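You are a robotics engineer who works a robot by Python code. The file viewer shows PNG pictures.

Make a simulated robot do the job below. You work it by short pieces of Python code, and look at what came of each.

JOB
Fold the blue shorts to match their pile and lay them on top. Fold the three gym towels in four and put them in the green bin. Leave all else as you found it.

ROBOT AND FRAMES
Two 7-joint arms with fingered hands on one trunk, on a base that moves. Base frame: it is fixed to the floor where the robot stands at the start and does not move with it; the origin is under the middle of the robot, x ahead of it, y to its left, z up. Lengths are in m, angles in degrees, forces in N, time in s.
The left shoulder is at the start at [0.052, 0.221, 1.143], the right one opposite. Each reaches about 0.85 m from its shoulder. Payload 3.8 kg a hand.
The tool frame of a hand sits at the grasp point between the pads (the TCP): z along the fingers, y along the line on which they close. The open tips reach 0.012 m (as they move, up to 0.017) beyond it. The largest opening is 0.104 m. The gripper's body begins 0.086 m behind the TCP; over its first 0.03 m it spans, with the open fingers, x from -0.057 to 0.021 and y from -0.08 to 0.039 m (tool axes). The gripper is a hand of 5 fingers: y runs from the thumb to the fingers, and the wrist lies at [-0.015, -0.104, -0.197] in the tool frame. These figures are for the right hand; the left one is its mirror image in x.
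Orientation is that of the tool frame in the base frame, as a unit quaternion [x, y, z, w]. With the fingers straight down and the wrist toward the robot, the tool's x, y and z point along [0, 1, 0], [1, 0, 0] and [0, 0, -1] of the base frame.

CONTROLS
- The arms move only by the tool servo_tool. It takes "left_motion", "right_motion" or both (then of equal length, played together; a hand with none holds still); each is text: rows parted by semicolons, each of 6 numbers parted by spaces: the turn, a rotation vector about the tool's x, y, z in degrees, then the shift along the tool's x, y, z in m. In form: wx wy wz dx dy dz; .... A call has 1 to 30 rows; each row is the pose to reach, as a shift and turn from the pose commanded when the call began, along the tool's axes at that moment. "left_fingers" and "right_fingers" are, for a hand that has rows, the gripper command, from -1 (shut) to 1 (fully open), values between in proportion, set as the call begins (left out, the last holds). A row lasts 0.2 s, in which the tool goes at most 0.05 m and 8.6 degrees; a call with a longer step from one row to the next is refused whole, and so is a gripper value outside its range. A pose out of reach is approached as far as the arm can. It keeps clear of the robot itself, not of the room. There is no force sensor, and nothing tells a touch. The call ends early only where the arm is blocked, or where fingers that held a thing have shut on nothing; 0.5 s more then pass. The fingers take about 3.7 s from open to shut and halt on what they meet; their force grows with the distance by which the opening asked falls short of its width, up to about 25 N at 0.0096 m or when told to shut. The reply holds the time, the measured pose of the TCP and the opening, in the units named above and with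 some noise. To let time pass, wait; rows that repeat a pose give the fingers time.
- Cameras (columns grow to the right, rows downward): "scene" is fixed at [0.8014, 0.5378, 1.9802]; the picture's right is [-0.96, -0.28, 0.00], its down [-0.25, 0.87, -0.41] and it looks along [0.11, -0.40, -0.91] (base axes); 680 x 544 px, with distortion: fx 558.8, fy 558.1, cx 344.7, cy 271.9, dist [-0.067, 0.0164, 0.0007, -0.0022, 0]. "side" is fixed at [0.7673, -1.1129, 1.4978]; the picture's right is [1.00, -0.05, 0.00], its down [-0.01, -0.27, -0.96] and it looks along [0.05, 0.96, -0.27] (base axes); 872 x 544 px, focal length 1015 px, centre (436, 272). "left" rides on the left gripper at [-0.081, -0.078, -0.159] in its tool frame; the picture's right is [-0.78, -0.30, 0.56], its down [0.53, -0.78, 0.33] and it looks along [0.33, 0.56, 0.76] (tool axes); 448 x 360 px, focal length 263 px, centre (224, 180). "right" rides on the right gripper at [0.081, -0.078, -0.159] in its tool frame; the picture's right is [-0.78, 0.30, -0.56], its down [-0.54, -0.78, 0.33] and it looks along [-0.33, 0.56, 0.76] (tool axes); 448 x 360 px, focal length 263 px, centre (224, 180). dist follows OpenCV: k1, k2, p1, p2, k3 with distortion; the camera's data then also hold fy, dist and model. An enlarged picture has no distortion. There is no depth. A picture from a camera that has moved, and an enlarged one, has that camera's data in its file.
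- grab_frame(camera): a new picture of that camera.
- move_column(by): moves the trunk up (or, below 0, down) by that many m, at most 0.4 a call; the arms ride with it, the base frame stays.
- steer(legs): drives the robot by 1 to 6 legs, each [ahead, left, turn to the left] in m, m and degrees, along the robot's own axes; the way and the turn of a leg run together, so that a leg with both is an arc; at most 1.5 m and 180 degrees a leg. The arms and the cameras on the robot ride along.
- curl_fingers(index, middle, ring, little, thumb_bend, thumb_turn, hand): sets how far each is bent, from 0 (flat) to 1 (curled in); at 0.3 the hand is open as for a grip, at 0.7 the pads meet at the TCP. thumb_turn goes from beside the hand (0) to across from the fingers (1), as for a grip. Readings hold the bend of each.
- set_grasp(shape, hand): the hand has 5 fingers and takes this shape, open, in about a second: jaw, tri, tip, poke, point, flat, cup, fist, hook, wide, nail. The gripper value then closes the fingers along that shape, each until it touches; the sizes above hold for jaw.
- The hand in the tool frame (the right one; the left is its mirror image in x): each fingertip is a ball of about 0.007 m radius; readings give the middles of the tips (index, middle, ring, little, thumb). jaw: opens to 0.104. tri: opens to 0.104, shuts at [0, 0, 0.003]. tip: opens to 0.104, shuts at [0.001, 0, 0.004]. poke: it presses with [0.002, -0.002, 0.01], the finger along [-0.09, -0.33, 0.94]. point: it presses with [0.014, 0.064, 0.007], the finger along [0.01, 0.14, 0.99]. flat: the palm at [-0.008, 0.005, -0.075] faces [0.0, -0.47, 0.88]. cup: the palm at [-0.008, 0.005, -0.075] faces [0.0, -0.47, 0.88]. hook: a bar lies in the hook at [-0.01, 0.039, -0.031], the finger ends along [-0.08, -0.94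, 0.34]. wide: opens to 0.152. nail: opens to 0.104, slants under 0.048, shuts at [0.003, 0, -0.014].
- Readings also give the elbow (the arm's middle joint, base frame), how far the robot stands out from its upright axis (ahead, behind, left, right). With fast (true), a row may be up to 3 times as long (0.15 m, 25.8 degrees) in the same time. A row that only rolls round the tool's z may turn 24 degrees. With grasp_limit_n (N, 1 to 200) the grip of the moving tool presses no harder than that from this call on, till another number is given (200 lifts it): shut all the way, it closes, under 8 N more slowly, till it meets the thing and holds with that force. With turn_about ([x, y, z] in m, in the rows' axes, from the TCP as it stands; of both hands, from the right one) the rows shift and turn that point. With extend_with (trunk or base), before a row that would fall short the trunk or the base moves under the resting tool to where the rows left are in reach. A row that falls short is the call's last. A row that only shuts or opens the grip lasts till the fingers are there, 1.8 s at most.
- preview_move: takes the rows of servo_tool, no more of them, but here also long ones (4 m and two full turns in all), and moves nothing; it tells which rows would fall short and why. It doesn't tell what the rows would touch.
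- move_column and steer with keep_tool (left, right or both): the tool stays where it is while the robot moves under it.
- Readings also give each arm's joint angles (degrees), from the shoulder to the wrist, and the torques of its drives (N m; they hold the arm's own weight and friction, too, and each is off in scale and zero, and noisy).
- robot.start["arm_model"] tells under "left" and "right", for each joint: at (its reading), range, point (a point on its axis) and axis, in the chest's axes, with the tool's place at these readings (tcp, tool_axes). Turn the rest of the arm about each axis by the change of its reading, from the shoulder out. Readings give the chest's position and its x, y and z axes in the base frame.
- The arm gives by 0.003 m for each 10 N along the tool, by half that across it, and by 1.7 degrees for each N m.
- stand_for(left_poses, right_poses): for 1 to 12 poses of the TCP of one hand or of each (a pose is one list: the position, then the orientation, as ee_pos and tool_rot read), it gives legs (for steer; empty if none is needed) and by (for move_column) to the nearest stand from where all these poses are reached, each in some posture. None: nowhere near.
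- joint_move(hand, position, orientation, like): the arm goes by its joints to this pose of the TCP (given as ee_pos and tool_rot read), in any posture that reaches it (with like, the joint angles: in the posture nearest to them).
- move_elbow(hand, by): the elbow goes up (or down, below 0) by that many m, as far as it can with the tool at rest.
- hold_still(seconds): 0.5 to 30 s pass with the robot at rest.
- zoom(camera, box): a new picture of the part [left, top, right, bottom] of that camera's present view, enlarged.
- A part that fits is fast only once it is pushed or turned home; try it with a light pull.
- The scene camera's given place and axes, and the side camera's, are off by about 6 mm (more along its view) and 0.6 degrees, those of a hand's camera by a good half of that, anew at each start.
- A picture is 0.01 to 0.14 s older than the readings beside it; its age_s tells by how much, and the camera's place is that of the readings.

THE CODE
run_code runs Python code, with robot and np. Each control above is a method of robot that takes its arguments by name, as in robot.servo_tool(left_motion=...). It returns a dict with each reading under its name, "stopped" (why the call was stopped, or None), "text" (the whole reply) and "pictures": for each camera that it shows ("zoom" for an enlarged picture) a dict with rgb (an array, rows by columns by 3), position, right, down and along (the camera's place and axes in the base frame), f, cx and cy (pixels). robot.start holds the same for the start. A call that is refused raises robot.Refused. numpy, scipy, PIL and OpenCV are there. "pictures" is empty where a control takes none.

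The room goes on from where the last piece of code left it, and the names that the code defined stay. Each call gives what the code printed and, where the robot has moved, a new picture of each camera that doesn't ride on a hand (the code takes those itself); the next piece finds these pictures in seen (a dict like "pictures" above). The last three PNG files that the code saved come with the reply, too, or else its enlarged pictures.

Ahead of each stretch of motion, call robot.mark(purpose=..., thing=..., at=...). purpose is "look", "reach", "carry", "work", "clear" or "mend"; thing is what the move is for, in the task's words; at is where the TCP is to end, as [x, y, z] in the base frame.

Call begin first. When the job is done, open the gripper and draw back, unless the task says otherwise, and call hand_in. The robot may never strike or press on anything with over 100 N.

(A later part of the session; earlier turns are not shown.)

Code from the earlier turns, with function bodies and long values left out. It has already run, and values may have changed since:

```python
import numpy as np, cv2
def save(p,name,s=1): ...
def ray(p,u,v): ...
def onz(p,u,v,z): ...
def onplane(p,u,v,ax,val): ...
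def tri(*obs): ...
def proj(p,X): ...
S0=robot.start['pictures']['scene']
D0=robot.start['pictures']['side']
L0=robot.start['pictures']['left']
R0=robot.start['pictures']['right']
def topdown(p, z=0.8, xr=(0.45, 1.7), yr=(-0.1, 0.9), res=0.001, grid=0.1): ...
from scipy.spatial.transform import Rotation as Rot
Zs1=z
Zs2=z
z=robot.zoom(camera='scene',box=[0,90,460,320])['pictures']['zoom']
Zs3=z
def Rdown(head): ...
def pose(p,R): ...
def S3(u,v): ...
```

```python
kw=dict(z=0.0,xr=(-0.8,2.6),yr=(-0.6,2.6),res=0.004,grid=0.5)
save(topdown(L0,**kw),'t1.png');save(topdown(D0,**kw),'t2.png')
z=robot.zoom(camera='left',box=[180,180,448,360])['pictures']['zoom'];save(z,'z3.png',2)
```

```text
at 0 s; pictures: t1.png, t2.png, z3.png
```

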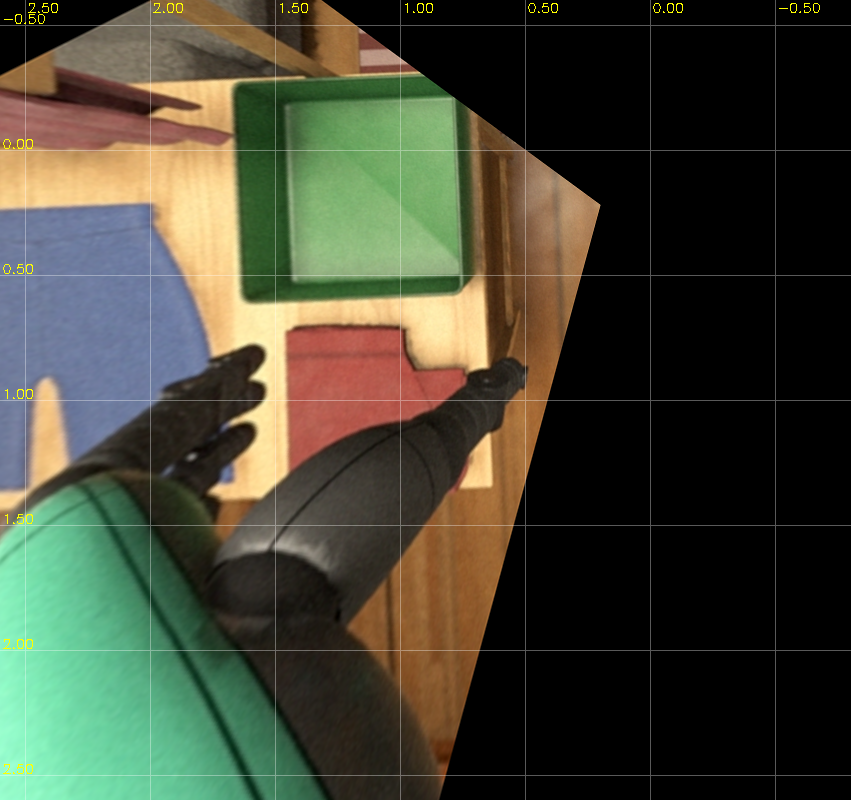

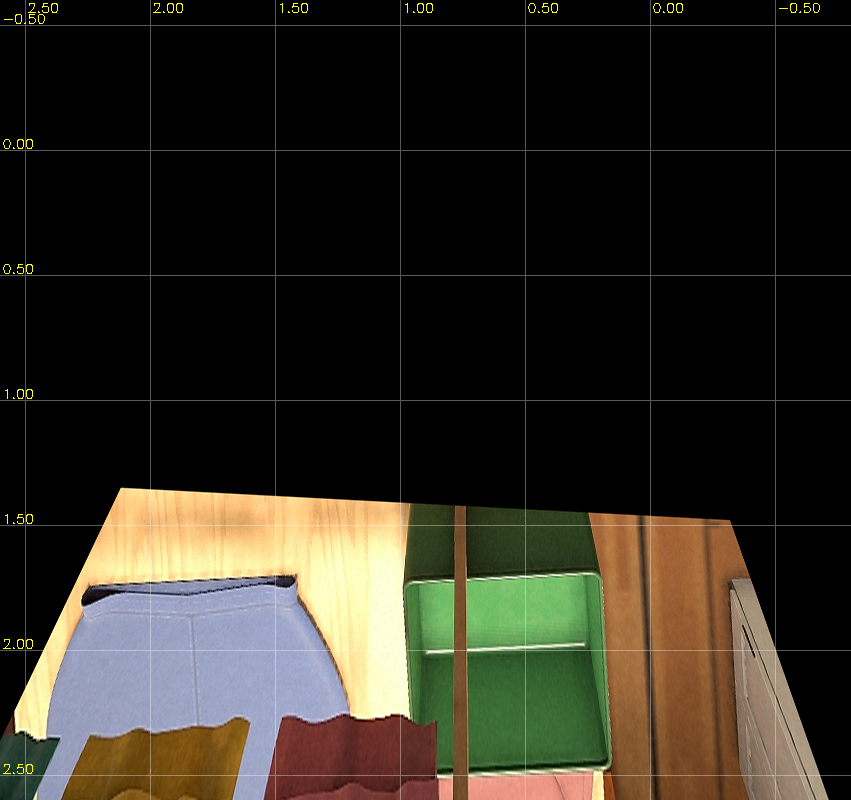

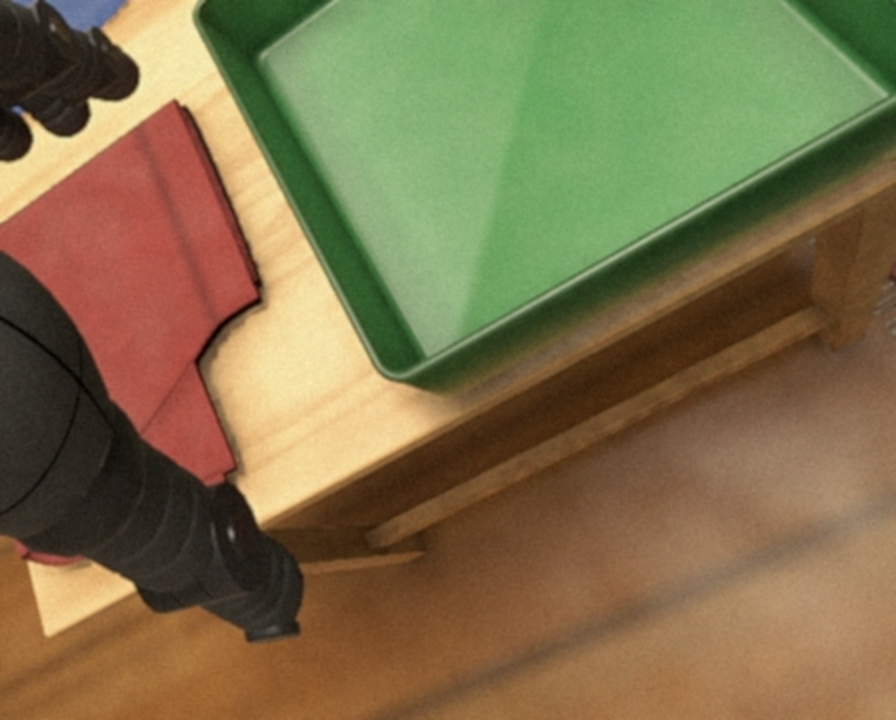

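```python
from scipy.optimize import least_squares
AM=robot.start['arm_model']
def fk(hand,q):
    m=AM[hand];Rr=np.eye(3);t=np.zeros(3);pts=[]
    for i in range(7):
        a=np.array(m['axis'][i]);a=a/np.linalg.norm(a);p=np.array(m['point'][i])
        pts.append(Rr@p+t)
        Ri=Rot.from_rotvec(a*np.radians(q[i]-m['at'][i])).as_matrix()
        t=Rr@(p-Ri@p)+t;Rr=Rr@Ri
    return Rr@np.array(m['tcp'])+t,Rr@np.array(m['tool_axes']).T,np.array(pts)
st=robot.start
Cp=np.array(st['chest position']);Cr=np.array(st['chest axes']).T
for h in('left','right'):
    p,R_,pts=fk(h,st[h+'_joint angles']);print(Cp+Cr@p,st[h+'_ee_pos'],(Cp+pts@Cr.T).round(3))
def rowstr(p0,R0_,poses):
    rows=[]
    for p,R_ in poses:
        w=np.degrees(Rot.from_matrix(R0_.T@R_).as_rotvec());d=R0_.T@(np.array(p)-p0)
        rows.append(' '.join('%.3f'%a for a in w)+' '+' '.join('%.5f'%a for a in d))
    return '; '.join(rows)
def cur(st,h): return np.array(st[h+'_ee_pos']),Rot.from_quat(st[h+'_tool_rot']).as_matrix()
p0,R0_=cur(st,'left')
for tgt in ([0.6,0.2,0.81],[0.68,0.2,0.81],[0.72,0.2,0.81],[0.76,0.2,0.81],[0.8,0.2,0.81],[0.85,0.2,0.81],[0.9,0.2,0.81],[0.3,0.2,0.81],[0.3,0.0,0.81],[0.25,0.2,0.81]):
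    r=robot.preview_move(left_motion=rowstr(p0,R0_,[(tgt,Rdown(0))]));print(tgt,r['text'])
```

```text
[0.49374438 0.24064326 1.24833357] [0.482, 0.2609, 1.2504] [[0.052 0.152 1.144]
 [0.052 0.221 1.144]
 [0.092 0.294 1.171]
 [0.204 0.447 1.254]
 [0.274 0.4   1.323]
 [0.389 0.253 1.446]
 [0.422 0.254 1.402]]
[ 0.58521755 -0.16146323  1.22009885] [0.5741, -0.1409, 1.2292] [[ 0.052 -0.152  1.144]
 [ 0.052 -0.221  1.144]
 [ 0.123 -0.27   1.159]
 [ 0.3   -0.362  1.212]
 [ 0.373 -0.317  1.279]
 [ 0.483 -0.18   1.418]
 [ 0.515 -0.18   1.374]]
[0.6, 0.2, 0.81] every row is in reach
left fingertips at the last pose, as now bent (base frame): [[0.66, 0.193, 0.806], [0.661, 0.21, 0.805], [0.662, 0.227, 0.809], [0.659, 0.242, 0.828], [0.543, 0.199, 0.807]]
[0.68, 0.2, 0.81] every row is in reach
left fingertips at the last pose, as now bent (base frame): [[0.74, 0.193, 0.806], [0.741, 0.21, 0.805], [0.742, 0.227, 0.809], [0.739, 0.242, 0.828], [0.623, 0.199, 0.807]]
[0.72, 0.2, 0.81] every row is in reach
left fingertips at the last pose, as now bent (base frame): [[0.78, 0.194, 0.806], [0.781, 0.211, 0.805], [0.782, 0.228, 0.809], [0.779, 0.243, 0.828], [0.663, 0.199, 0.807]]
[0.76, 0.2, 0.81] every row is in reach
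left fingertips at the last pose, as now bent (base frame): [[0.82, 0.194, 0.806], [0.821, 0.211, 0.805], [0.822, 0.228, 0.809], [0.819, 0.243, 0.828], [0.703, 0.199, 0.807]]
[0.8, 0.2, 0.81] left hand would fall short: row 1 (row 1: the arm is stretched; short by 0.05 m and 0.0 degrees; the last pose is in reach with the trunk moved by -0.2 m; with extend_with the robot looks for a place from which the rows are in reach)
left fingertips at the last pose, as now bent (base frame): [[0.86, 0.194, 0.806], [0.861, 0.211, 0.805], [0.862, 0.228, 0.809], [0.859, 0.243, 0.828], [0.743, 0.199, 0.807]]
[0.85, 0.2, 0.81] left hand would fall short: row 1 (row 1: the arm is stretched; short by 0.116 m and 0.0 degrees; the last pose is in reach with the trunk moved by -0.2 m; with extend_with the robot looks for a place from which the rows are in reach)
left fingertips at the last pose, as now bent (base frame): [[0.91, 0.194, 0.806], [0.911, 0.211, 0.805], [0.912, 0.228, 0.809], [0.909, 0.243, 0.828], [0.793, 0.2, 0.807]]
[0.9, 0.2, 0.81] left hand would fall short: row 1 (row 1: the arm is stretched; short by 0.178 m and 0.0 degrees; no clear posture reaches the last pose from here; it does with the base 0.2 m ahead and 0.0 to the left; with extend_with the robot looks for a place from which the rows are in reach)
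left fingertips at the last pose, as now bent (base frame): [[0.96, 0.194, 0.806], [0.961, 0.211, 0.805], [0.961, 0.228, 0.809], [0.958, 0.243, 0.828], [0.843, 0.2, 0.807]]
[0.3, 0.2, 0.81] left hand would fall short: row 1 (row 1: joint 4 at its end (1 is at the shoulder); short by 0.239 m and 0.0 degrees; the last pose is in reach with the trunk moved by 0.05 m; with extend_with the robot looks for a place from which the rows are in reach)
left fingertips at the last pose, as now bent (base frame): [[0.36, 0.193, 0.806], [0.361, 0.21, 0.805], [0.362, 0.227, 0.809], [0.359, 0.242, 0.828], [0.243, 0.199, 0.807]]
[0.3, 0.0, 0.81] left hand would fall short: row 1 (row 1: joint 4 at its end (1 is at the shoulder); short by 0.235 m and 0.0 degrees; another posture of the arm reaches the last pose; with extend_with the robot looks for a place from which the rows are in reach)
left fingertips at the last pose, as now bent (base frame): [[0.36, -0.007, 0.805], [0.361, 0.01, 0.804], [0.362, 0.027, 0.808], [0.359, 0.042, 0.827], [0.243, -0.001, 0.806]]
[0.25, 0.2, 0.81] left hand would fall short: row 1 (row 1: joint 4 at its end (1 is at the shoulder); short by 0.28 m and 0.0 degrees; the last pose is in reach with the trunk moved by 0.1 m; with extend_with the robot looks for a place from which the rows are in reach)
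left fingertips at the last pose, as now bent (base frame): [[0.31, 0.193, 0.806], [0.311, 0.21, 0.805], [0.312, 0.227, 0.809], [0.309, 0.242, 0.828], [0.193, 0.199, 0.807]]
at 0 s; pictures: scene, side
```

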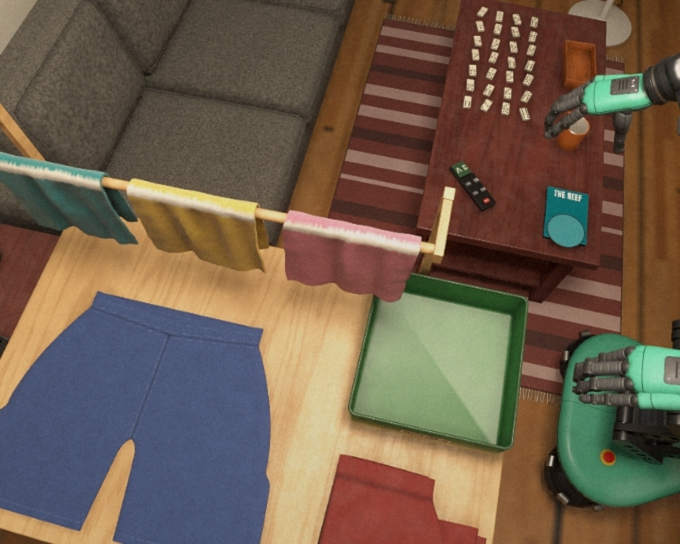

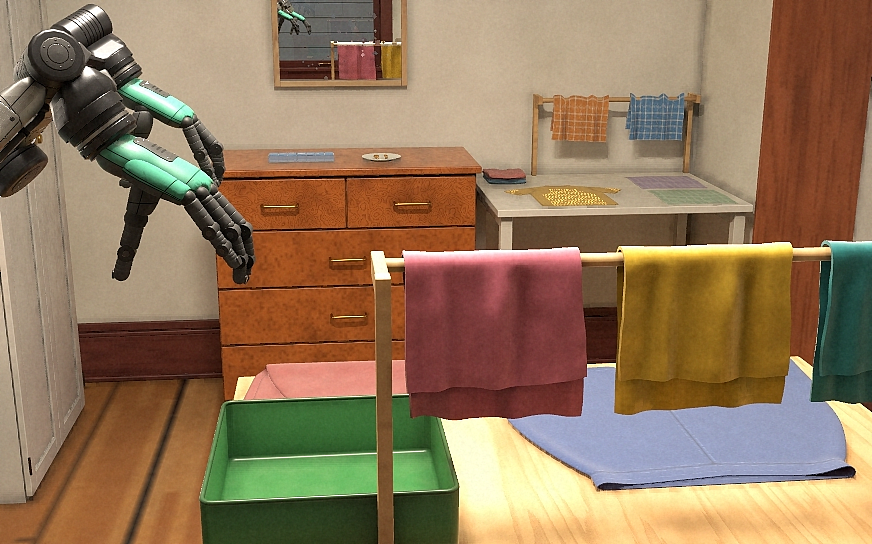

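```python
robot.mark(purpose='reach',thing='blue shorts',at=[1.565,0.68,0.81])
st=robot.steer(legs=[[0,0.6,0],[0.02,0.62,-45]])
print(st['text'])
def grab(c): return robot.grab_frame(camera=c)['pictures'][c]
L1=grab('left');R1=grab('right')
save(L1,'l.png',2);save(R1,'r.png',2);save(topdown(R1),'t1.png')
```

```text
time: 6.1
left_ee_pos: [0.4839, 0.4606, 1.2489]
left_tool_rot: [0.709, 0.705, 0.004, 0.003]
left_width: 0.1036
left_shape: jaw
left_bend: [0.3, 0.3, 0.3, 0.3, 0.3, 0.97]
left_fingertips: [[-0.006, 0.058, 0.0032], [0.0106, 0.0591, 0.0039], [0.0286, 0.0606, 0.0007], [0.0425, 0.0574, -0.0187], [-0.0003, -0.059, 0.0018]]
left_joint angles: [133.0, 59.7, -79.9, 99.3, 89.9, -97.6, 39.3]
left_joint torques: [9.87, -4.46, 6.19, -0.49, -0.53, 0.61, -0.03]
left_elbow: [0.1898, 0.66, 1.2459]
right_ee_pos: [0.5758, 0.0585, 1.2269]
right_tool_rot: [0.707, 0.708, 0.001, -0.002]
right_width: 0.1036
right_shape: jaw
right_bend: [0.3, 0.3, 0.3, 0.3, 0.3, 0.97]
right_fingertips: [[0.0055, 0.0577, 0.0035], [-0.0102, 0.059, 0.0042], [-0.028, 0.0593, -0.0003], [-0.0425, 0.057, -0.0184], [0.0002, -0.0594, 0.0021]]
right_joint angles: [111.7, 31.6, -59.6, 81.5, -112.7, 103.1, -138.2]
right_joint torques: [12.66, -0.75, 6.71, -0.89, -0.73, -0.68, 0.06]
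right_elbow: [0.3029, -0.1508, 1.2182]
trunk travel left (down, up): [-0.222, 0.235]
robot x, y, heading: [-0.0001, 0.2011, -0.0]
stands out: [0.65, 0.32, 0.53, 0.43]
chest position: [0.0123, 0.2012, 1.1488]
chest axes: [[0.9894, -0.0003, -0.1449], [0.0003, 1.0, 0.0], [0.1449, 0.0, 0.9894]]
stopped in leg 1: the robot was blocked (the scanner: something stands in the base's way); the commanded pose is now the measured one
at 6 s; pictures: scene, side, l.png, r.png, t1.png
```

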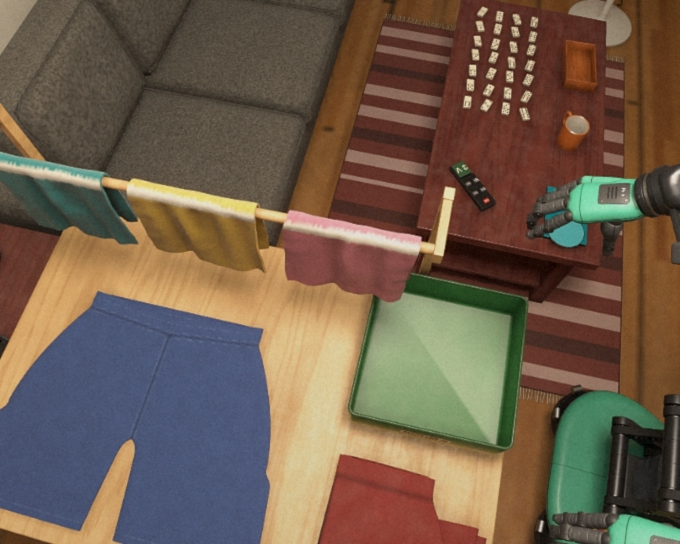

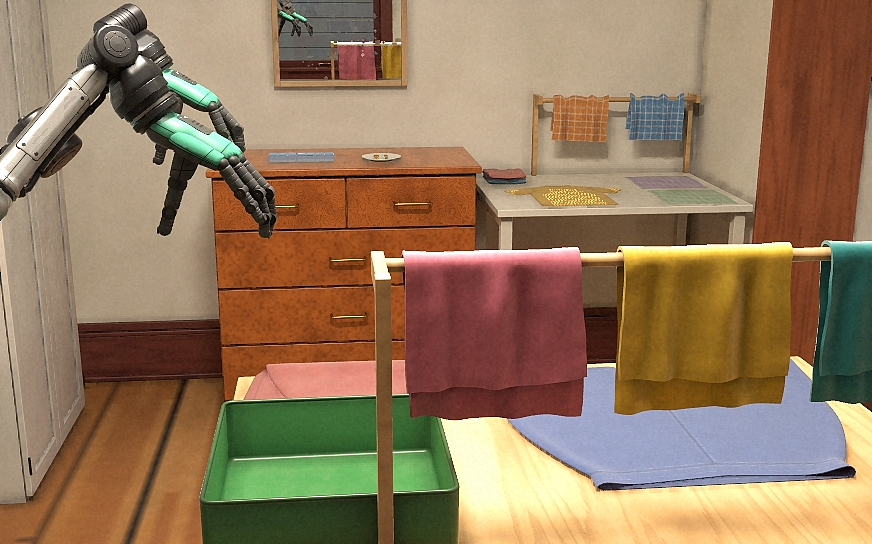

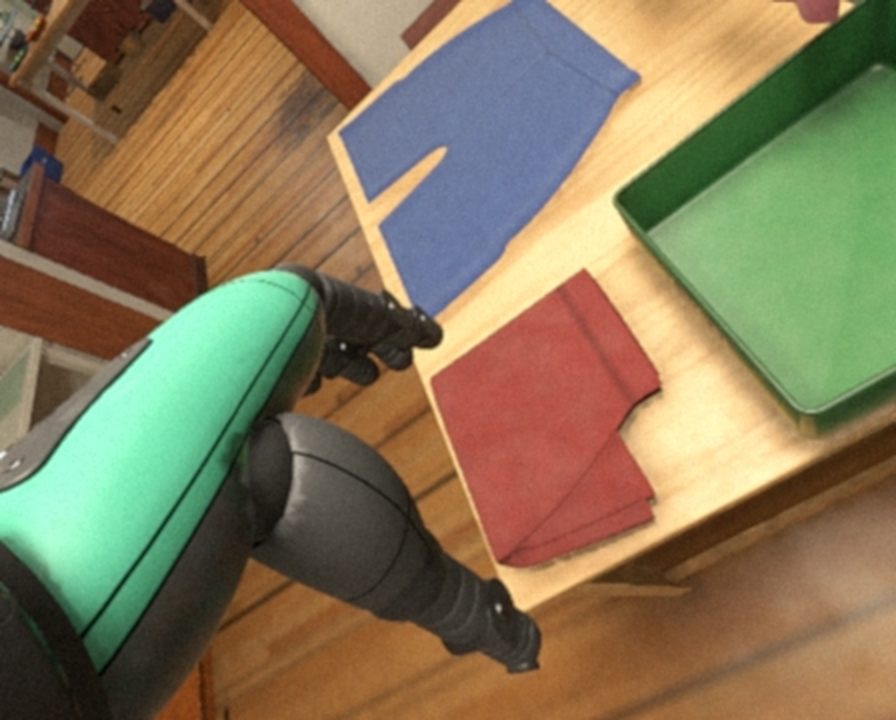

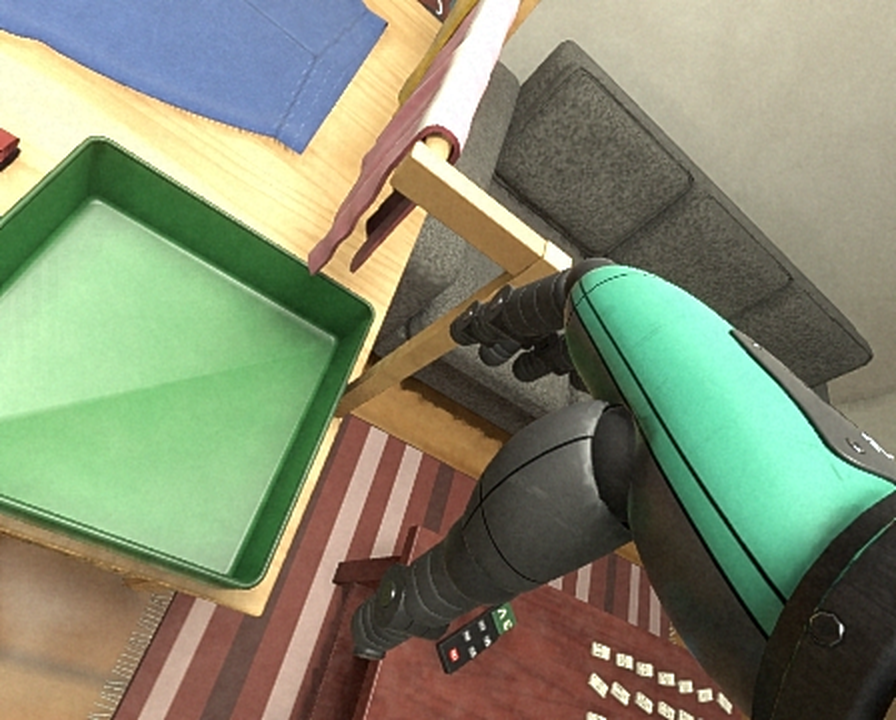

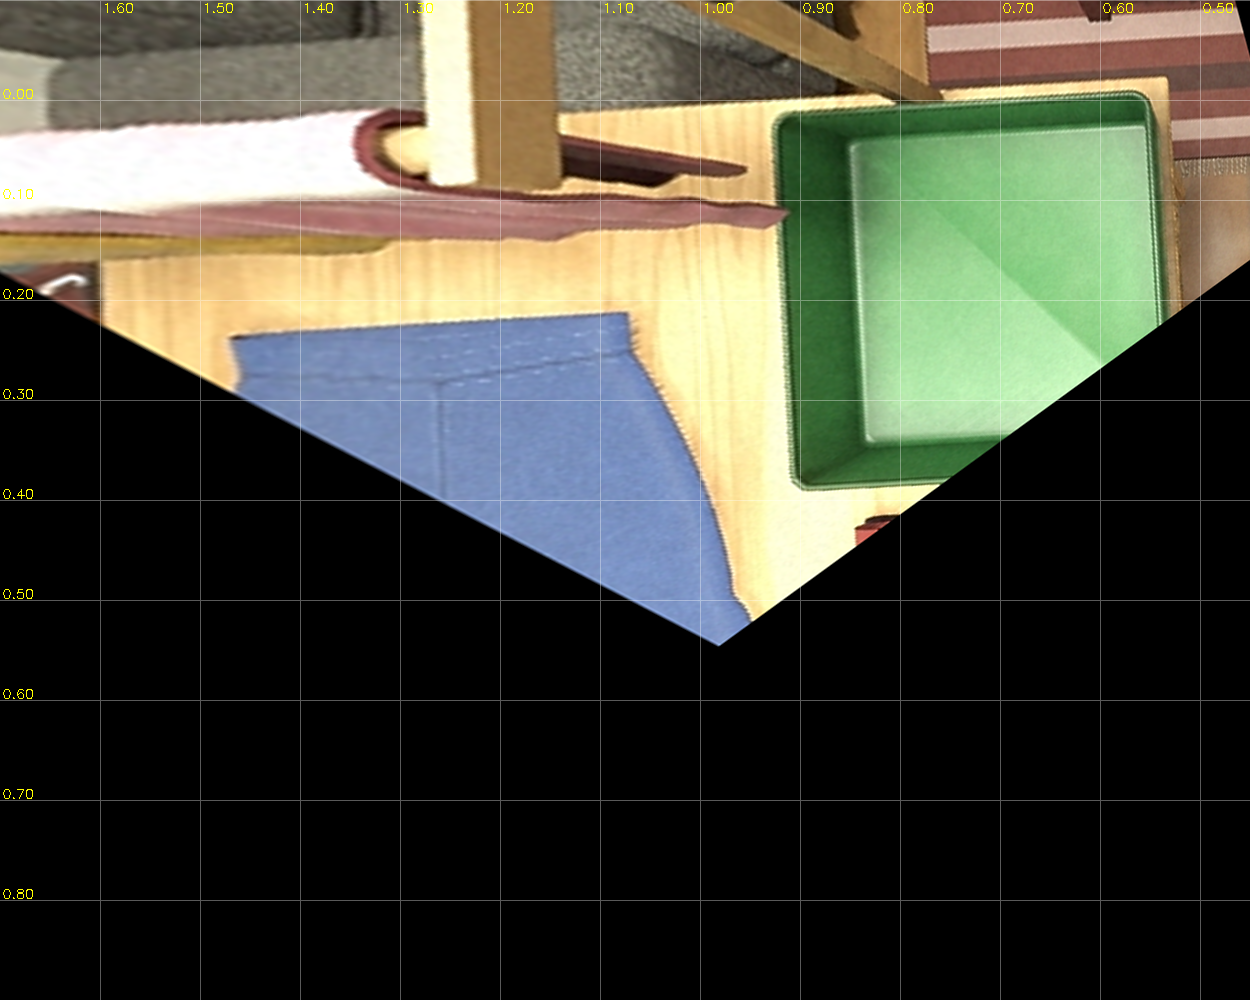

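```python
z=robot.zoom(camera='side',box=[260,0,420,100])['pictures']['zoom'];save(z,'z1.png')
save(topdown(L1,z=0.0,xr=(-0.8,2.6),yr=(-0.6,2.6),res=0.004,grid=0.5),'t1.png')
save(topdown(L1,z=0.82,xr=(0.45,1.05),yr=(0.3,0.8),res=0.0005,grid=0.05),'t2.png')
```

```text
at 6 s; pictures: z1.png, t1.png, t2.png
```

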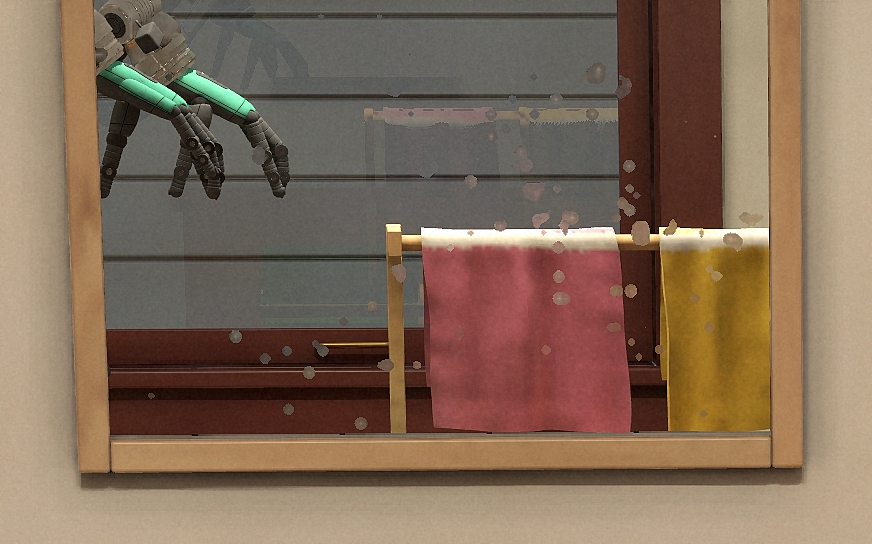

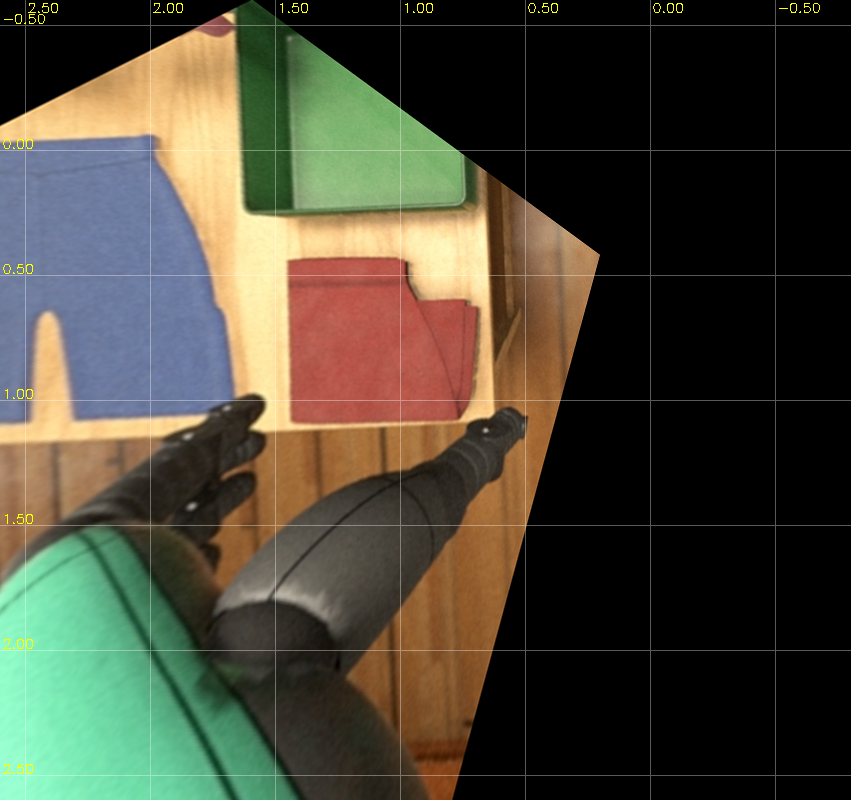

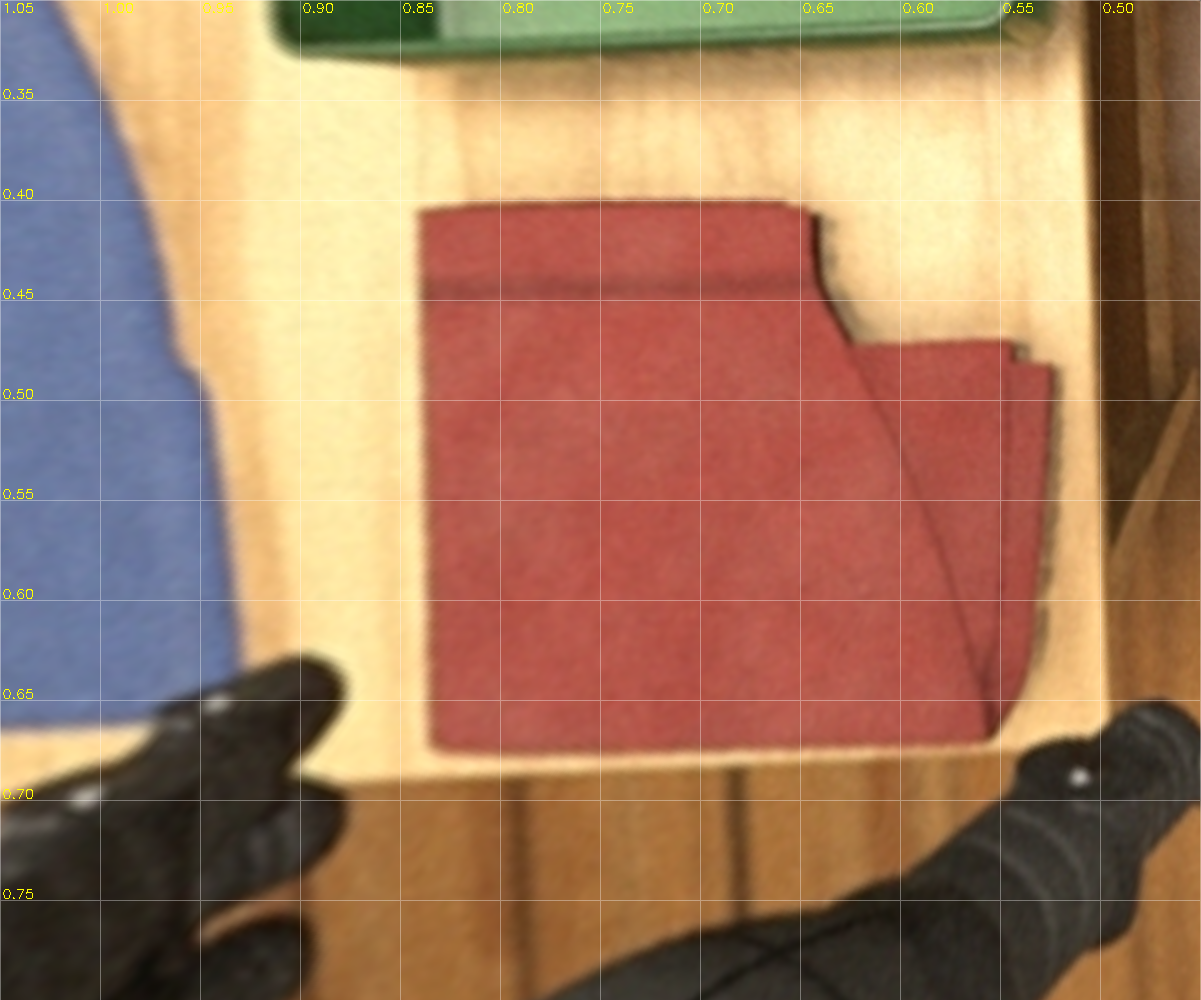

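```python
CAM={'left':(np.array([-0.081,-0.078,-0.159]),np.array([-0.78,-0.30,0.56]),np.array([0.53,-0.78,0.33]),np.array([0.33,0.56,0.76])),
     'right':(np.array([0.081,-0.078,-0.159]),np.array([-0.78,0.30,-0.56]),np.array([-0.54,-0.78,0.33]),np.array([-0.33,0.56,0.76]))}
def camat(h,p,R_):
    o,r,d,a=CAM[h];return dict(position=np.array(p)+R_@o,right=R_@r,down=R_@d,along=R_@a,f=263.3,cx=224,cy=180)
def rx(a): return Rot.from_euler('x',a,degrees=True).as_matrix()
def ry(a): return Rot.from_euler('y',a,degrees=True).as_matrix()
def rz(a): return Rot.from_euler('z',a,degrees=True).as_matrix()
p0,R0_=cur(st,'left')
pts=[[0.2,0.55,0],[0,0.55,0],[-0.3,0.55,0],[0,1.0,0],[-0.4,1.0,0],[0.2,1.2,0],[-0.7,0.6,0]]
for name,p,R_ in [('z90',[0.42,0.55,1.25],Rdown(90)),('z70p20',[0.40,0.58,1.22],ry(20)@Rdown(70)),('z60p30',[0.36,0.6,1.2],ry(30)@Rdown(60)),('z45p35',[0.36,0.6,1.2],ry(35)@Rdown(45)),('z80p20',[0.33,0.7,1.2],ry(20)@Rdown(80))]:
    print(name,proj(camat('left',p,R_),pts).round(0).tolist())
    print(robot.preview_move(left_motion=rowstr(p0,R0_,[(p,R_)]))['text'].split('\n')[0])
```

```text
z90 [[339.0, 302.0], [301.0, 318.0], [251.0, 338.0], [265.0, 235.0], [213.0, 264.0], [280.0, 189.0], [192.0, 351.0]]
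left hand would fall short: row 1 (row 1: joint 1, 6 at its end (1 is at the shoulder); short by 0.024 m and 19.0 degrees; another posture of the arm reaches the last pose; with extend_with the robot looks for a place from which the rows are in reach)
z70p20 [[432.0, 248.0], [400.0, 282.0], [359.0, 325.0], [319.0, 216.0], [283.0, 268.0], [310.0, 165.0], [308.0, 363.0]]
left hand would fall short: row 1 (row 1: joint 1, 6 at its end (1 is at the shoulder); short by 0.03 m and 14.0 degrees; another posture of the arm reaches the last pose; with extend_with the robot looks for a place from which the rows are in reach)
z60p30 [[460.0, 189.0], [435.0, 232.0], [403.0, 286.0], [334.0, 185.0], [311.0, 247.0], [313.0, 137.0], [360.0, 336.0]]
left hand would fall short: row 1 (row 1: joint 1, 6 at its end (1 is at the shoulder); short by 0.058 m and 20.0 degrees; another posture of the arm reaches the last pose; with extend_with the robot looks for a place from which the rows are in reach)
z45p35 [[429.0, 151.0], [420.0, 197.0], [408.0, 257.0], [317.0, 179.0], [312.0, 244.0], [284.0, 138.0], [384.0, 319.0]]
left hand would fall short: row 1 (row 1: joint 1, 6 at its end (1 is at the shoulder); short by 0.047 m and 13.0 degrees; another posture of the arm reaches the last pose; with extend_with the robot looks for a place from which the rows are in reach)
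z80p20 [[489.0, 275.0], [439.0, 304.0], [380.0, 338.0], [354.0, 216.0], [303.0, 263.0], [354.0, 159.0], [315.0, 362.0]]
left hand would fall short: row 1 (row 1: joint 1, 6 at its end (1 is at the shoulder); short by 0.131 m and 38.0 degrees; another posture of the arm reaches the last pose; with extend_with the robot looks for a place from which the rows are in reach)
at 6 s; pictures: scene, side
```

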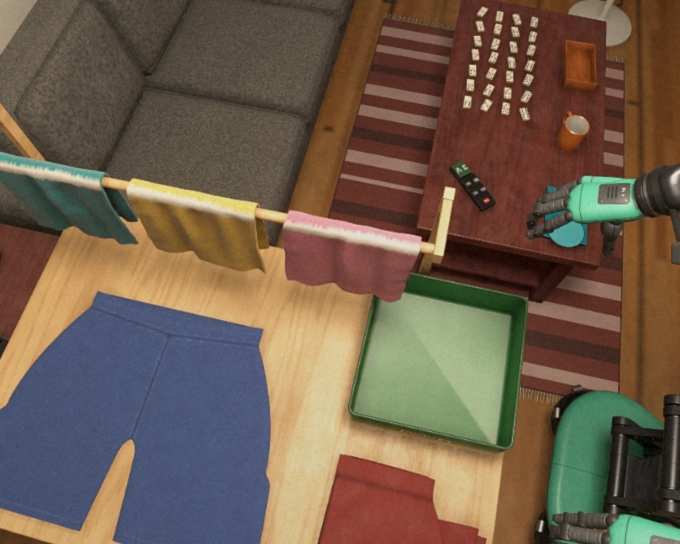

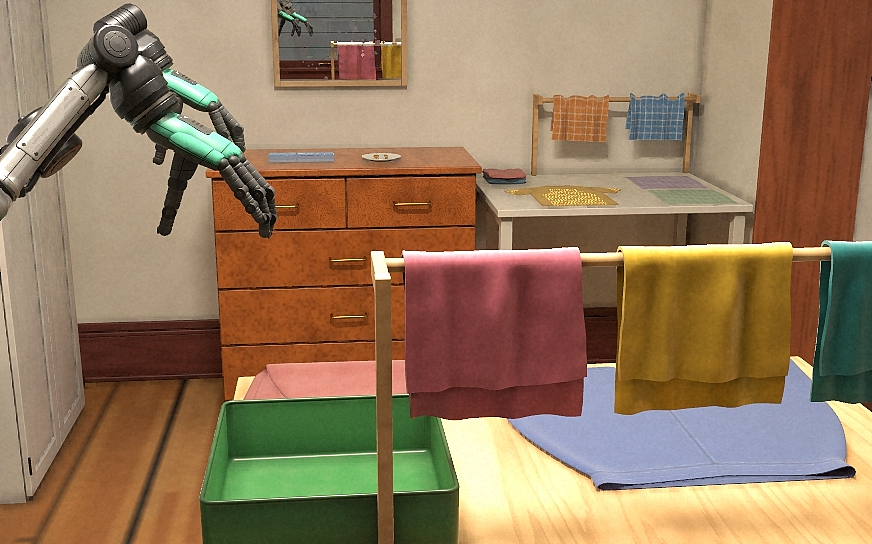

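```python
import copy
AM=copy.deepcopy(robot.start['arm_model'])
Cp0=np.array(robot.start['chest position']);Cr0=np.array(robot.start['chest axes']).T
def orth(M):
    U,_,V=np.linalg.svd(M);return U@V
Cr0=orth(Cr0);Crn=ry(8.33);Cpn=np.array([0.0124,0,1.1488])
A_=Crn.T@Cr0;b_=Crn.T@(Cp0-Cpn)
for h in AM:
    m=AM[h];m['point']=[A_@np.array(p)+b_ for p in m['point']];m['axis']=[A_@np.array(p) for p in m['axis']]
    m['tcp']=A_@np.array(m['tcp'])+b_;m['tool_axes']=orth(A_@np.array(m['tool_axes']).T).T
def chest(st): return np.array(st['chest position']),orth(np.array(st['chest axes']).T)
def rodr(a,t):
    K=np.array([[0,-a[2],a[1]],[a[2],0,-a[0]],[-a[1],a[0],0]]);return np.eye(3)+np.sin(t)*K+(1-np.cos(t))*K@K
def fk(hand,q,jac=False):
    m=AM[hand];Rr=np.eye(3);t=np.zeros(3);pts=[];ax=[]
    for i in range(7):
        a=m['axis'][i]/np.linalg.norm(m['axis'][i]);p=m['point'][i]
        pts.append(Rr@p+t);ax.append(Rr@a)
        Ri=rodr(a,np.radians(q[i]-m['at'][i]))
        t=Rr@(p-Ri@p)+t;Rr=Rr@Ri
    P=Rr@m['tcp']+t;pts=np.array(pts);ax=np.array(ax)
    if jac: return P,Rr@m['tool_axes'].T,pts,np.vstack([np.cross(ax,P-pts).T,ax.T])
    return P,Rr@m['tool_axes'].T,pts
def fkw(hand,q,C):
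    p,R_,pts=fk(hand,q);return C[0]+C[1]@p,C[1]@R_,C[0]+pts@C[1].T
for h in('left','right'):
    p,R_,pts=fkw(h,st[h+'_joint angles'],chest(st));pm,Rm=cur(st,h)
    print(h,(p-pm).round(4),np.degrees(Rot.from_matrix(R_@Rm.T).as_rotvec()).round(2),pts[3].round(3),st[h+'_elbow'])
def ik(hand,p,R_,C,q0,iters=80,center=0.3):
    lim=np.array(AM[hand]['range']);q=np.array(q0,float)
    pc=C[1].T@(np.array(p)-C[0]);Rc=C[1].T@R_
    for it in range(iters):
        P,Rq,pts,J=fk(hand,q,True)
        e=np.r_[pc-P,0.2*Rot.from_matrix(Rc@Rq.T).as_rotvec()];J=J.copy();J[3:]*=0.2
        Jp=J.T@np.linalg.inv(J@J.T+1e-4*np.eye(6))
        g=np.where(q<lim[:,0]+30,(lim[:,0]+30-q),0)-np.where(q>lim[:,1]-30,(q-lim[:,1]+30),0)
        dq=Jp@e+(center if it<iters-15 else 0)*(np.eye(7)-Jp@J)@np.radians(g)
        dq=np.degrees(dq);dq*=min(1,12/max(1e-9,np.abs(dq).max()))
        q=np.clip(q+dq,lim[:,0]+2,lim[:,1]-2)
        if np.abs(dq).max()<0.02 and np.linalg.norm(e)<3e-4:break
    P,Rq,pts=fk(hand,q)
    err=np.linalg.norm(pc-P)+0.2*np.linalg.norm(Rot.from_matrix(Rc@Rq.T).as_rotvec())
    return q,err,np.minimum(q-lim[:,0],lim[:,1]-q),C[0]+pts@C[1].T
C=chest(st);q0=st['left_joint angles']
for name,p,R_ in [('a',[0.42,0.55,1.1],Rdown(80)),('b',[0.42,0.6,1.08],ry(15)@Rdown(60)),('c',[0.40,0.58,1.05],ry(25)@Rdown(45)),('d',[0.42,0.55,1.05],ry(30)@Rdown(30)),('e',[0.45,0.55,1.05],ry(15)@Rdown(70))]:
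    q,err,mg,pts_=ik('left',p,R_,C,q0)
    print(name,q.round(0),round(err,4),mg.min().round(0),proj(camat('left',p,R_),pts).round(0).tolist())
    print(robot.preview_move(left_motion=rowstr(p0,R0_,[(p,R_)]))['text'].split('\n')[0])
```

```text
left [-0.0001 -0.0003  0.0003] [-0.12 -0.03  0.06] [0.191 0.66  1.246] [0.1898, 0.66, 1.2459]
right [-0.001   0.0004  0.0009] [-0.08 -0.03  0.13] [ 0.303 -0.151  1.219] [0.3029, -0.1508, 1.2182]
a [ 158.   63. -129.  118.   87. -113.  120.] 0.0069 2.0 [[517.0, -2338.0], [325.0, -1446.0], [189.0, -833.0], [88.0, -301.0], [111.0, -168.0], [171.0, 14.0], [131.0, 7.0]]
every row is in reach
b [ 148.   72. -121.  112.   79. -113.   85.] 0.0035 2.0 [[-125.0, -935.0], [-104.0, -704.0], [-74.0, -441.0], [-25.0, -126.0], [29.0, -44.0], [133.0, 69.0], [101.0, 78.0]]
every row is in reach
c [ 144.   74. -120.  114.   84. -111.   72.] 0.0001 4.0 [[-330.0, -642.0], [-278.0, -477.0], [-199.0, -270.0], [-84.0, -10.0], [-10.0, 50.0], [121.0, 124.0], [95.0, 143.0]]
every row is in reach
d [ 143.   68. -121.  108.   92. -104.   59.] 0.0001 11.0 [[-634.0, -582.0], [-525.0, -399.0], [-381.0, -186.0], [-180.0, 75.0], [-76.0, 122.0], [91.0, 168.0], [66.0, 195.0]]
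every row is in reach
e [ 143.   57. -126.  107.   86. -110.  103.] 0.0001 5.0 [[125.0, -2161.0], [76.0, -1348.0], [60.0, -747.0], [64.0, -237.0], [112.0, -128.0], [207.0, 15.0], [174.0, 22.0]]
every row is in reach
at 6 s; pictures: scene, side
```

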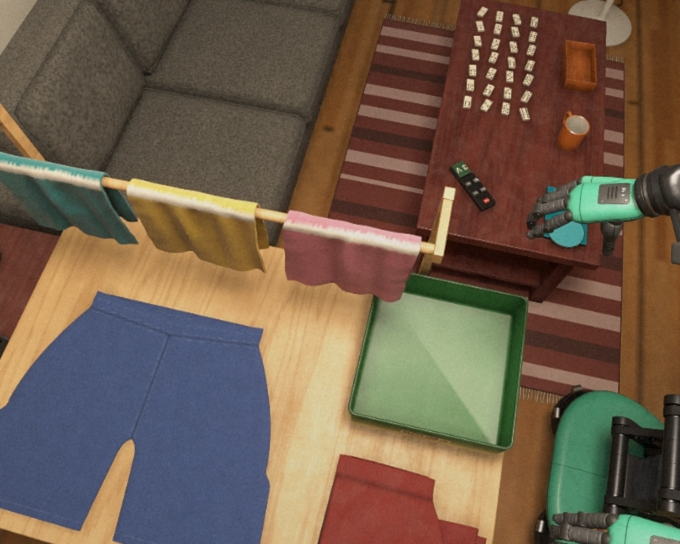

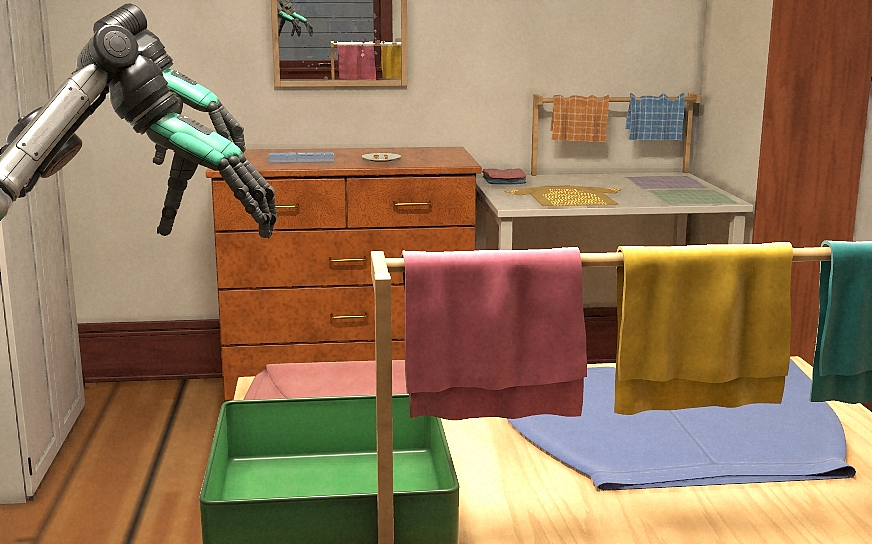

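```python
from scipy.spatial.transform import Slerp
from scipy.interpolate import PchipInterpolator
CMD={}
def sync(s=None):
    s=s or st
    for h in('left','right'): CMD[h]=cur(s,h)
sync()
def brief(s):
    o='t=%.1f stopped=%s base=%s chest=%s'%(s['time'],s['stopped'],s['robot x, y, heading'],s['chest position'])
    for h in('left','right'):
        p,R_=cur(s,h)
        o+='\n %s p=%s dcmd=%s dang=%.1f w=%.4f q=%s elbow=%s'%(h,p.round(4).tolist(),((p-CMD[h][0])*1000).round(1).tolist(),np.degrees(Rot.from_matrix(R_@CMD[h][1].T).magnitude()),s[h+'_width'],[round(a) for a in s[h+'_joint angles']],np.round(s[h+'_elbow'],2).tolist())
    last=s['text'].strip().split('\n')[-1]
    if not last.startswith('chest axes'): o+='\n '+last
    print(o)
def plan(way,step=0.04,astep=7.5,n=None,ease=True,start=None):
    # way: {hand:[(p,R),...]} same number of waypoints; smooth path through them, common timing
    start=start or CMD
    W={h:[start[h]]+[(np.array(p,float),R_) for p,R_ in w] for h,w in way.items()}
    m=len(next(iter(W.values())));seg=np.zeros(m-1)
    for h,w in W.items():
        for i in range(m-1):
            seg[i]=max(seg[i],np.linalg.norm(w[i+1][0]-w[i][0])/step,np.degrees(Rot.from_matrix(w[i][1].T@w[i+1][1]).magnitude())/astep,1e-3)
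    T=np.r_[0,np.cumsum(seg)]
    N=n or int(np.ceil(T[-1]+(1 if ease and T[-1]>2 else 0)))
    while True:
        wts=np.ones(N)
        if ease and N>3: wts[0]=0.6;wts[-1]=0.45
        ts=np.minimum(np.cumsum(wts)/wts.sum()*T[-1],T[-1])
        out={};ok=True
        for h,w in W.items():
            P=PchipInterpolator(T,np.array([a[0] for a in w]))(ts) if m>2 else np.array([w[0][0]+(w[1][0]-w[0][0])*t/T[-1] for t in ts])
            Rs=Slerp(T,Rot.from_matrix(np.array([a[1] for a in w])))(ts).as_matrix()
            out[h]=list(zip(P,Rs));prev=w[0]
            for a in out[h]:
                if np.linalg.norm(a[0]-prev[0])>0.049 or np.degrees(Rot.from_matrix(prev[1].T@a[1]).magnitude())>8.4: ok=False
                prev=a
        if ok: return out
        N+=1
def prev(rows):
    N=len(next(iter(rows.values())));idx=list(range(N)) if N<=30 else list(np.linspace(0,N-1,30).round().astype(int))
    r=robot.preview_move(**{h+'_motion':rowstr(*CMD[h],[v[i] for i in idx]) for h,v in rows.items()})
    t=[l for l in r['text'].split('\n') if 'fingertips at' not in l]
    return ' | '.join(t)
def run(rows,fingers=None,check=True,show=True,**kw):
    global st
    N=len(next(iter(rows.values())))
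    if check:
        t=prev(rows)
        if 'short' in t: raise RuntimeError('preview: '+t)
    for i in range(0,N,30):
        a={h+'_motion':rowstr(*CMD[h],v[i:i+30]) for h,v in rows.items()}
        if fingers and i==0: a.update({h+'_fingers':float(v) for h,v in fingers.items()})
        st=robot.servo_tool(**a,**kw)
        for h,v in rows.items(): CMD[h]=v[min(i+30,N)-1]
        if st['stopped']:
            brief(st)
            if 'measured one' in st['text']: sync()
            raise RuntimeError('stopped: '+str(st['stopped']))
    if show: brief(st)
    return st
fl=[[0.2,0.55,0],[0,0.55,0],[-0.3,0.55,0],[0,1.0,0],[-0.4,1.0,0],[0.2,1.2,0],[-0.7,0.6,0]]
p,R_=[0.42,0.58,1.07],ry(20)@Rdown(55)
print(proj(camat('left',p,R_),fl).round(0).tolist())
rows=plan({'left':[(p,R_)]});print(len(rows['left']),prev(rows))
robot.mark(purpose='look',thing='what stands in the way of the base',at=p)
run(rows)
L2=grab('left');save(L2,'l.png',2)
save(topdown(L2,z=0.0,xr=(-1.2,1.2),yr=(0,2.4),res=0.003,grid=0.2),'t1.png')
```

```text
[[409.0, 249.0], [389.0, 293.0], [362.0, 354.0], [291.0, 239.0], [269.0, 305.0], [271.0, 188.0], [320.0, 415.0]]
9 every row is in reach
t=8.5 stopped=None base=[-0.0001, 0.2011, -0.0] chest=[0.0125, 0.2012, 1.1486]
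 left p=[0.4204, 0.5798, 1.0694] dcmd=[0.4, -0.2, -0.6] dang=0.4 w=0.1036 q=[137, 70, -110, 111, 80, -116, 82] elbow=[0.16, 0.69, 1.21]
 right p=[0.5759, 0.0583, 1.2267] dcmd=[0.1, -0.2, -0.2] dang=0.0 w=0.1036 q=[112, 32, -60, 81, -113, 103, -138] elbow=[0.3, -0.15, 1.22]
at 8 s; pictures: scene, side, l.png, t1.png
```

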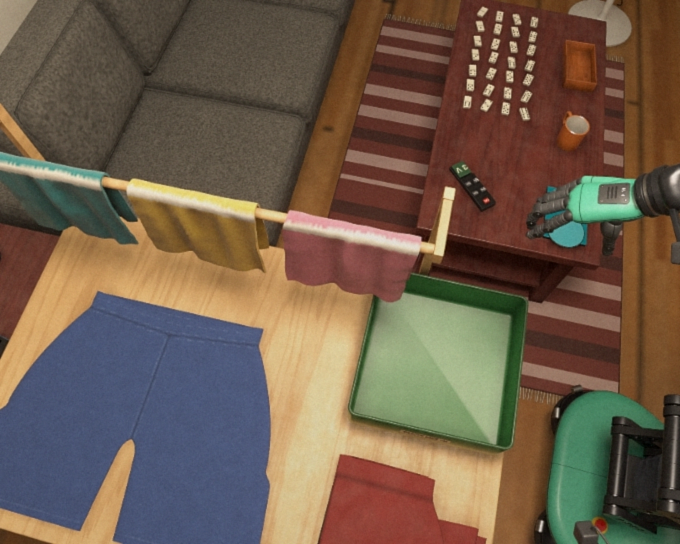

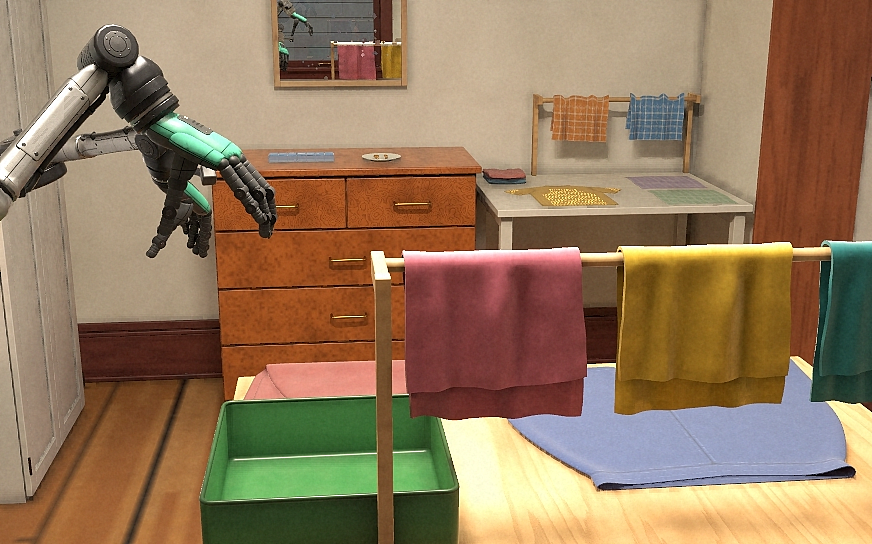

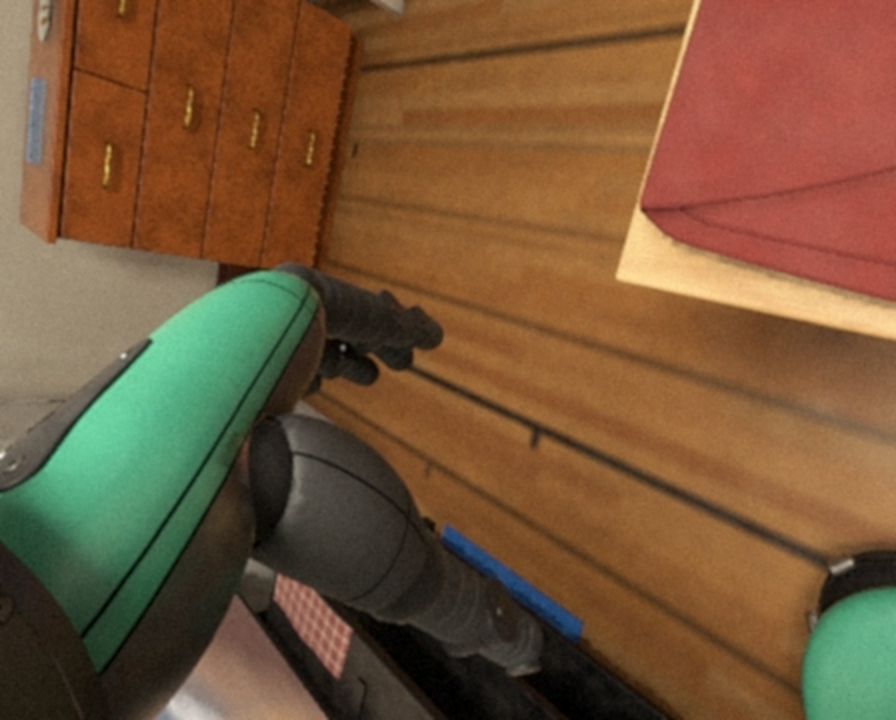

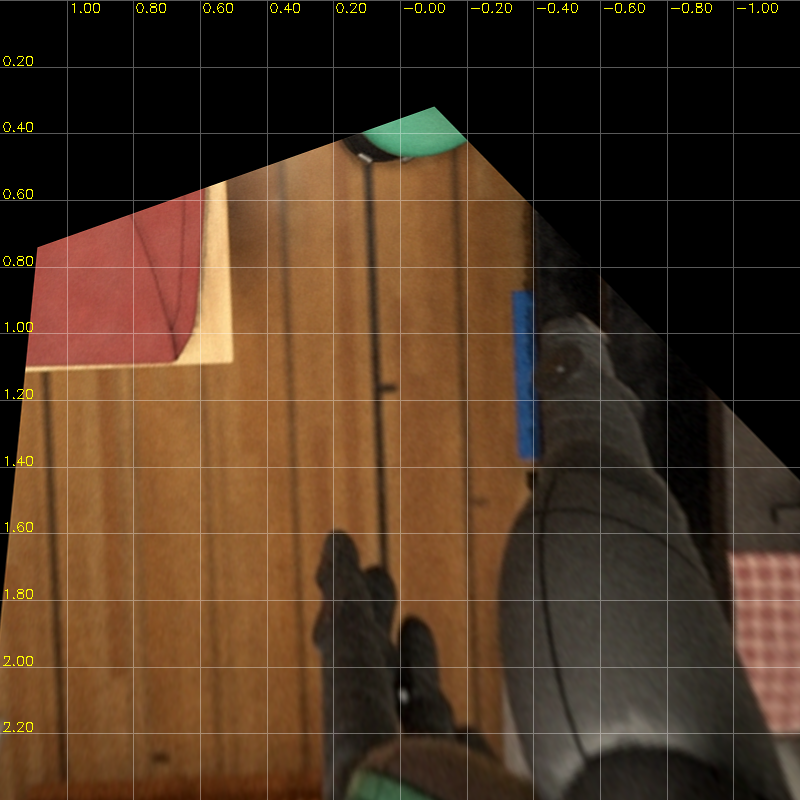

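```python
def leg(a,b):
    th=np.radians(b[2]-a[2]);d=rz(-a[2])[:2,:2]@(np.array(b[:2])-np.array(a[:2]))
    if abs(th)>1e-4:
        V=np.array([[np.sin(th),-(1-np.cos(th))],[1-np.cos(th),np.sin(th)]])/th;d=np.linalg.solve(V,d)
    return [round(float(d[0]),4),round(float(d[1]),4),round(float(b[2]-a[2]),2)]
def drive(*tg,**kw):
    global st
    a=st['robot x, y, heading'];legs=[]
    for b in tg: legs.append(leg(a,b));a=b
    st=robot.steer(legs=legs,**kw);sync();brief(st);return st
robot.mark(purpose='reach',thing='blue shorts',at=[1.565,0.68,0.81])
drive((0.15,0.62,0),(0.58,1.17,-35))
L3=grab('left');R3=grab('right')
save(L3,'l.png',2);save(R3,'r.png',2);save(topdown(R3),'t1.png')
```

```text
t=15.1 stopped=None base=[0.5785, 1.1605, -35.1] chest=[0.592, 1.1545, 1.1488]
 left p=[1.1434, 1.2283, 1.0693] dcmd=[0.0, 0.0, 0.0] dang=0.0 w=0.1036 q=[137, 70, -110, 111, 80, -116, 81] elbow=[0.99, 1.47, 1.21]
 right p=[0.9697, 0.713, 1.2269] dcmd=[0.0, 0.0, 0.0] dang=0.0 w=0.1036 q=[112, 32, -60, 81, -113, 103, -138] elbow=[0.63, 0.7, 1.22]
at 15 s; pictures: scene, side, l.png, r.png, t1.png
```

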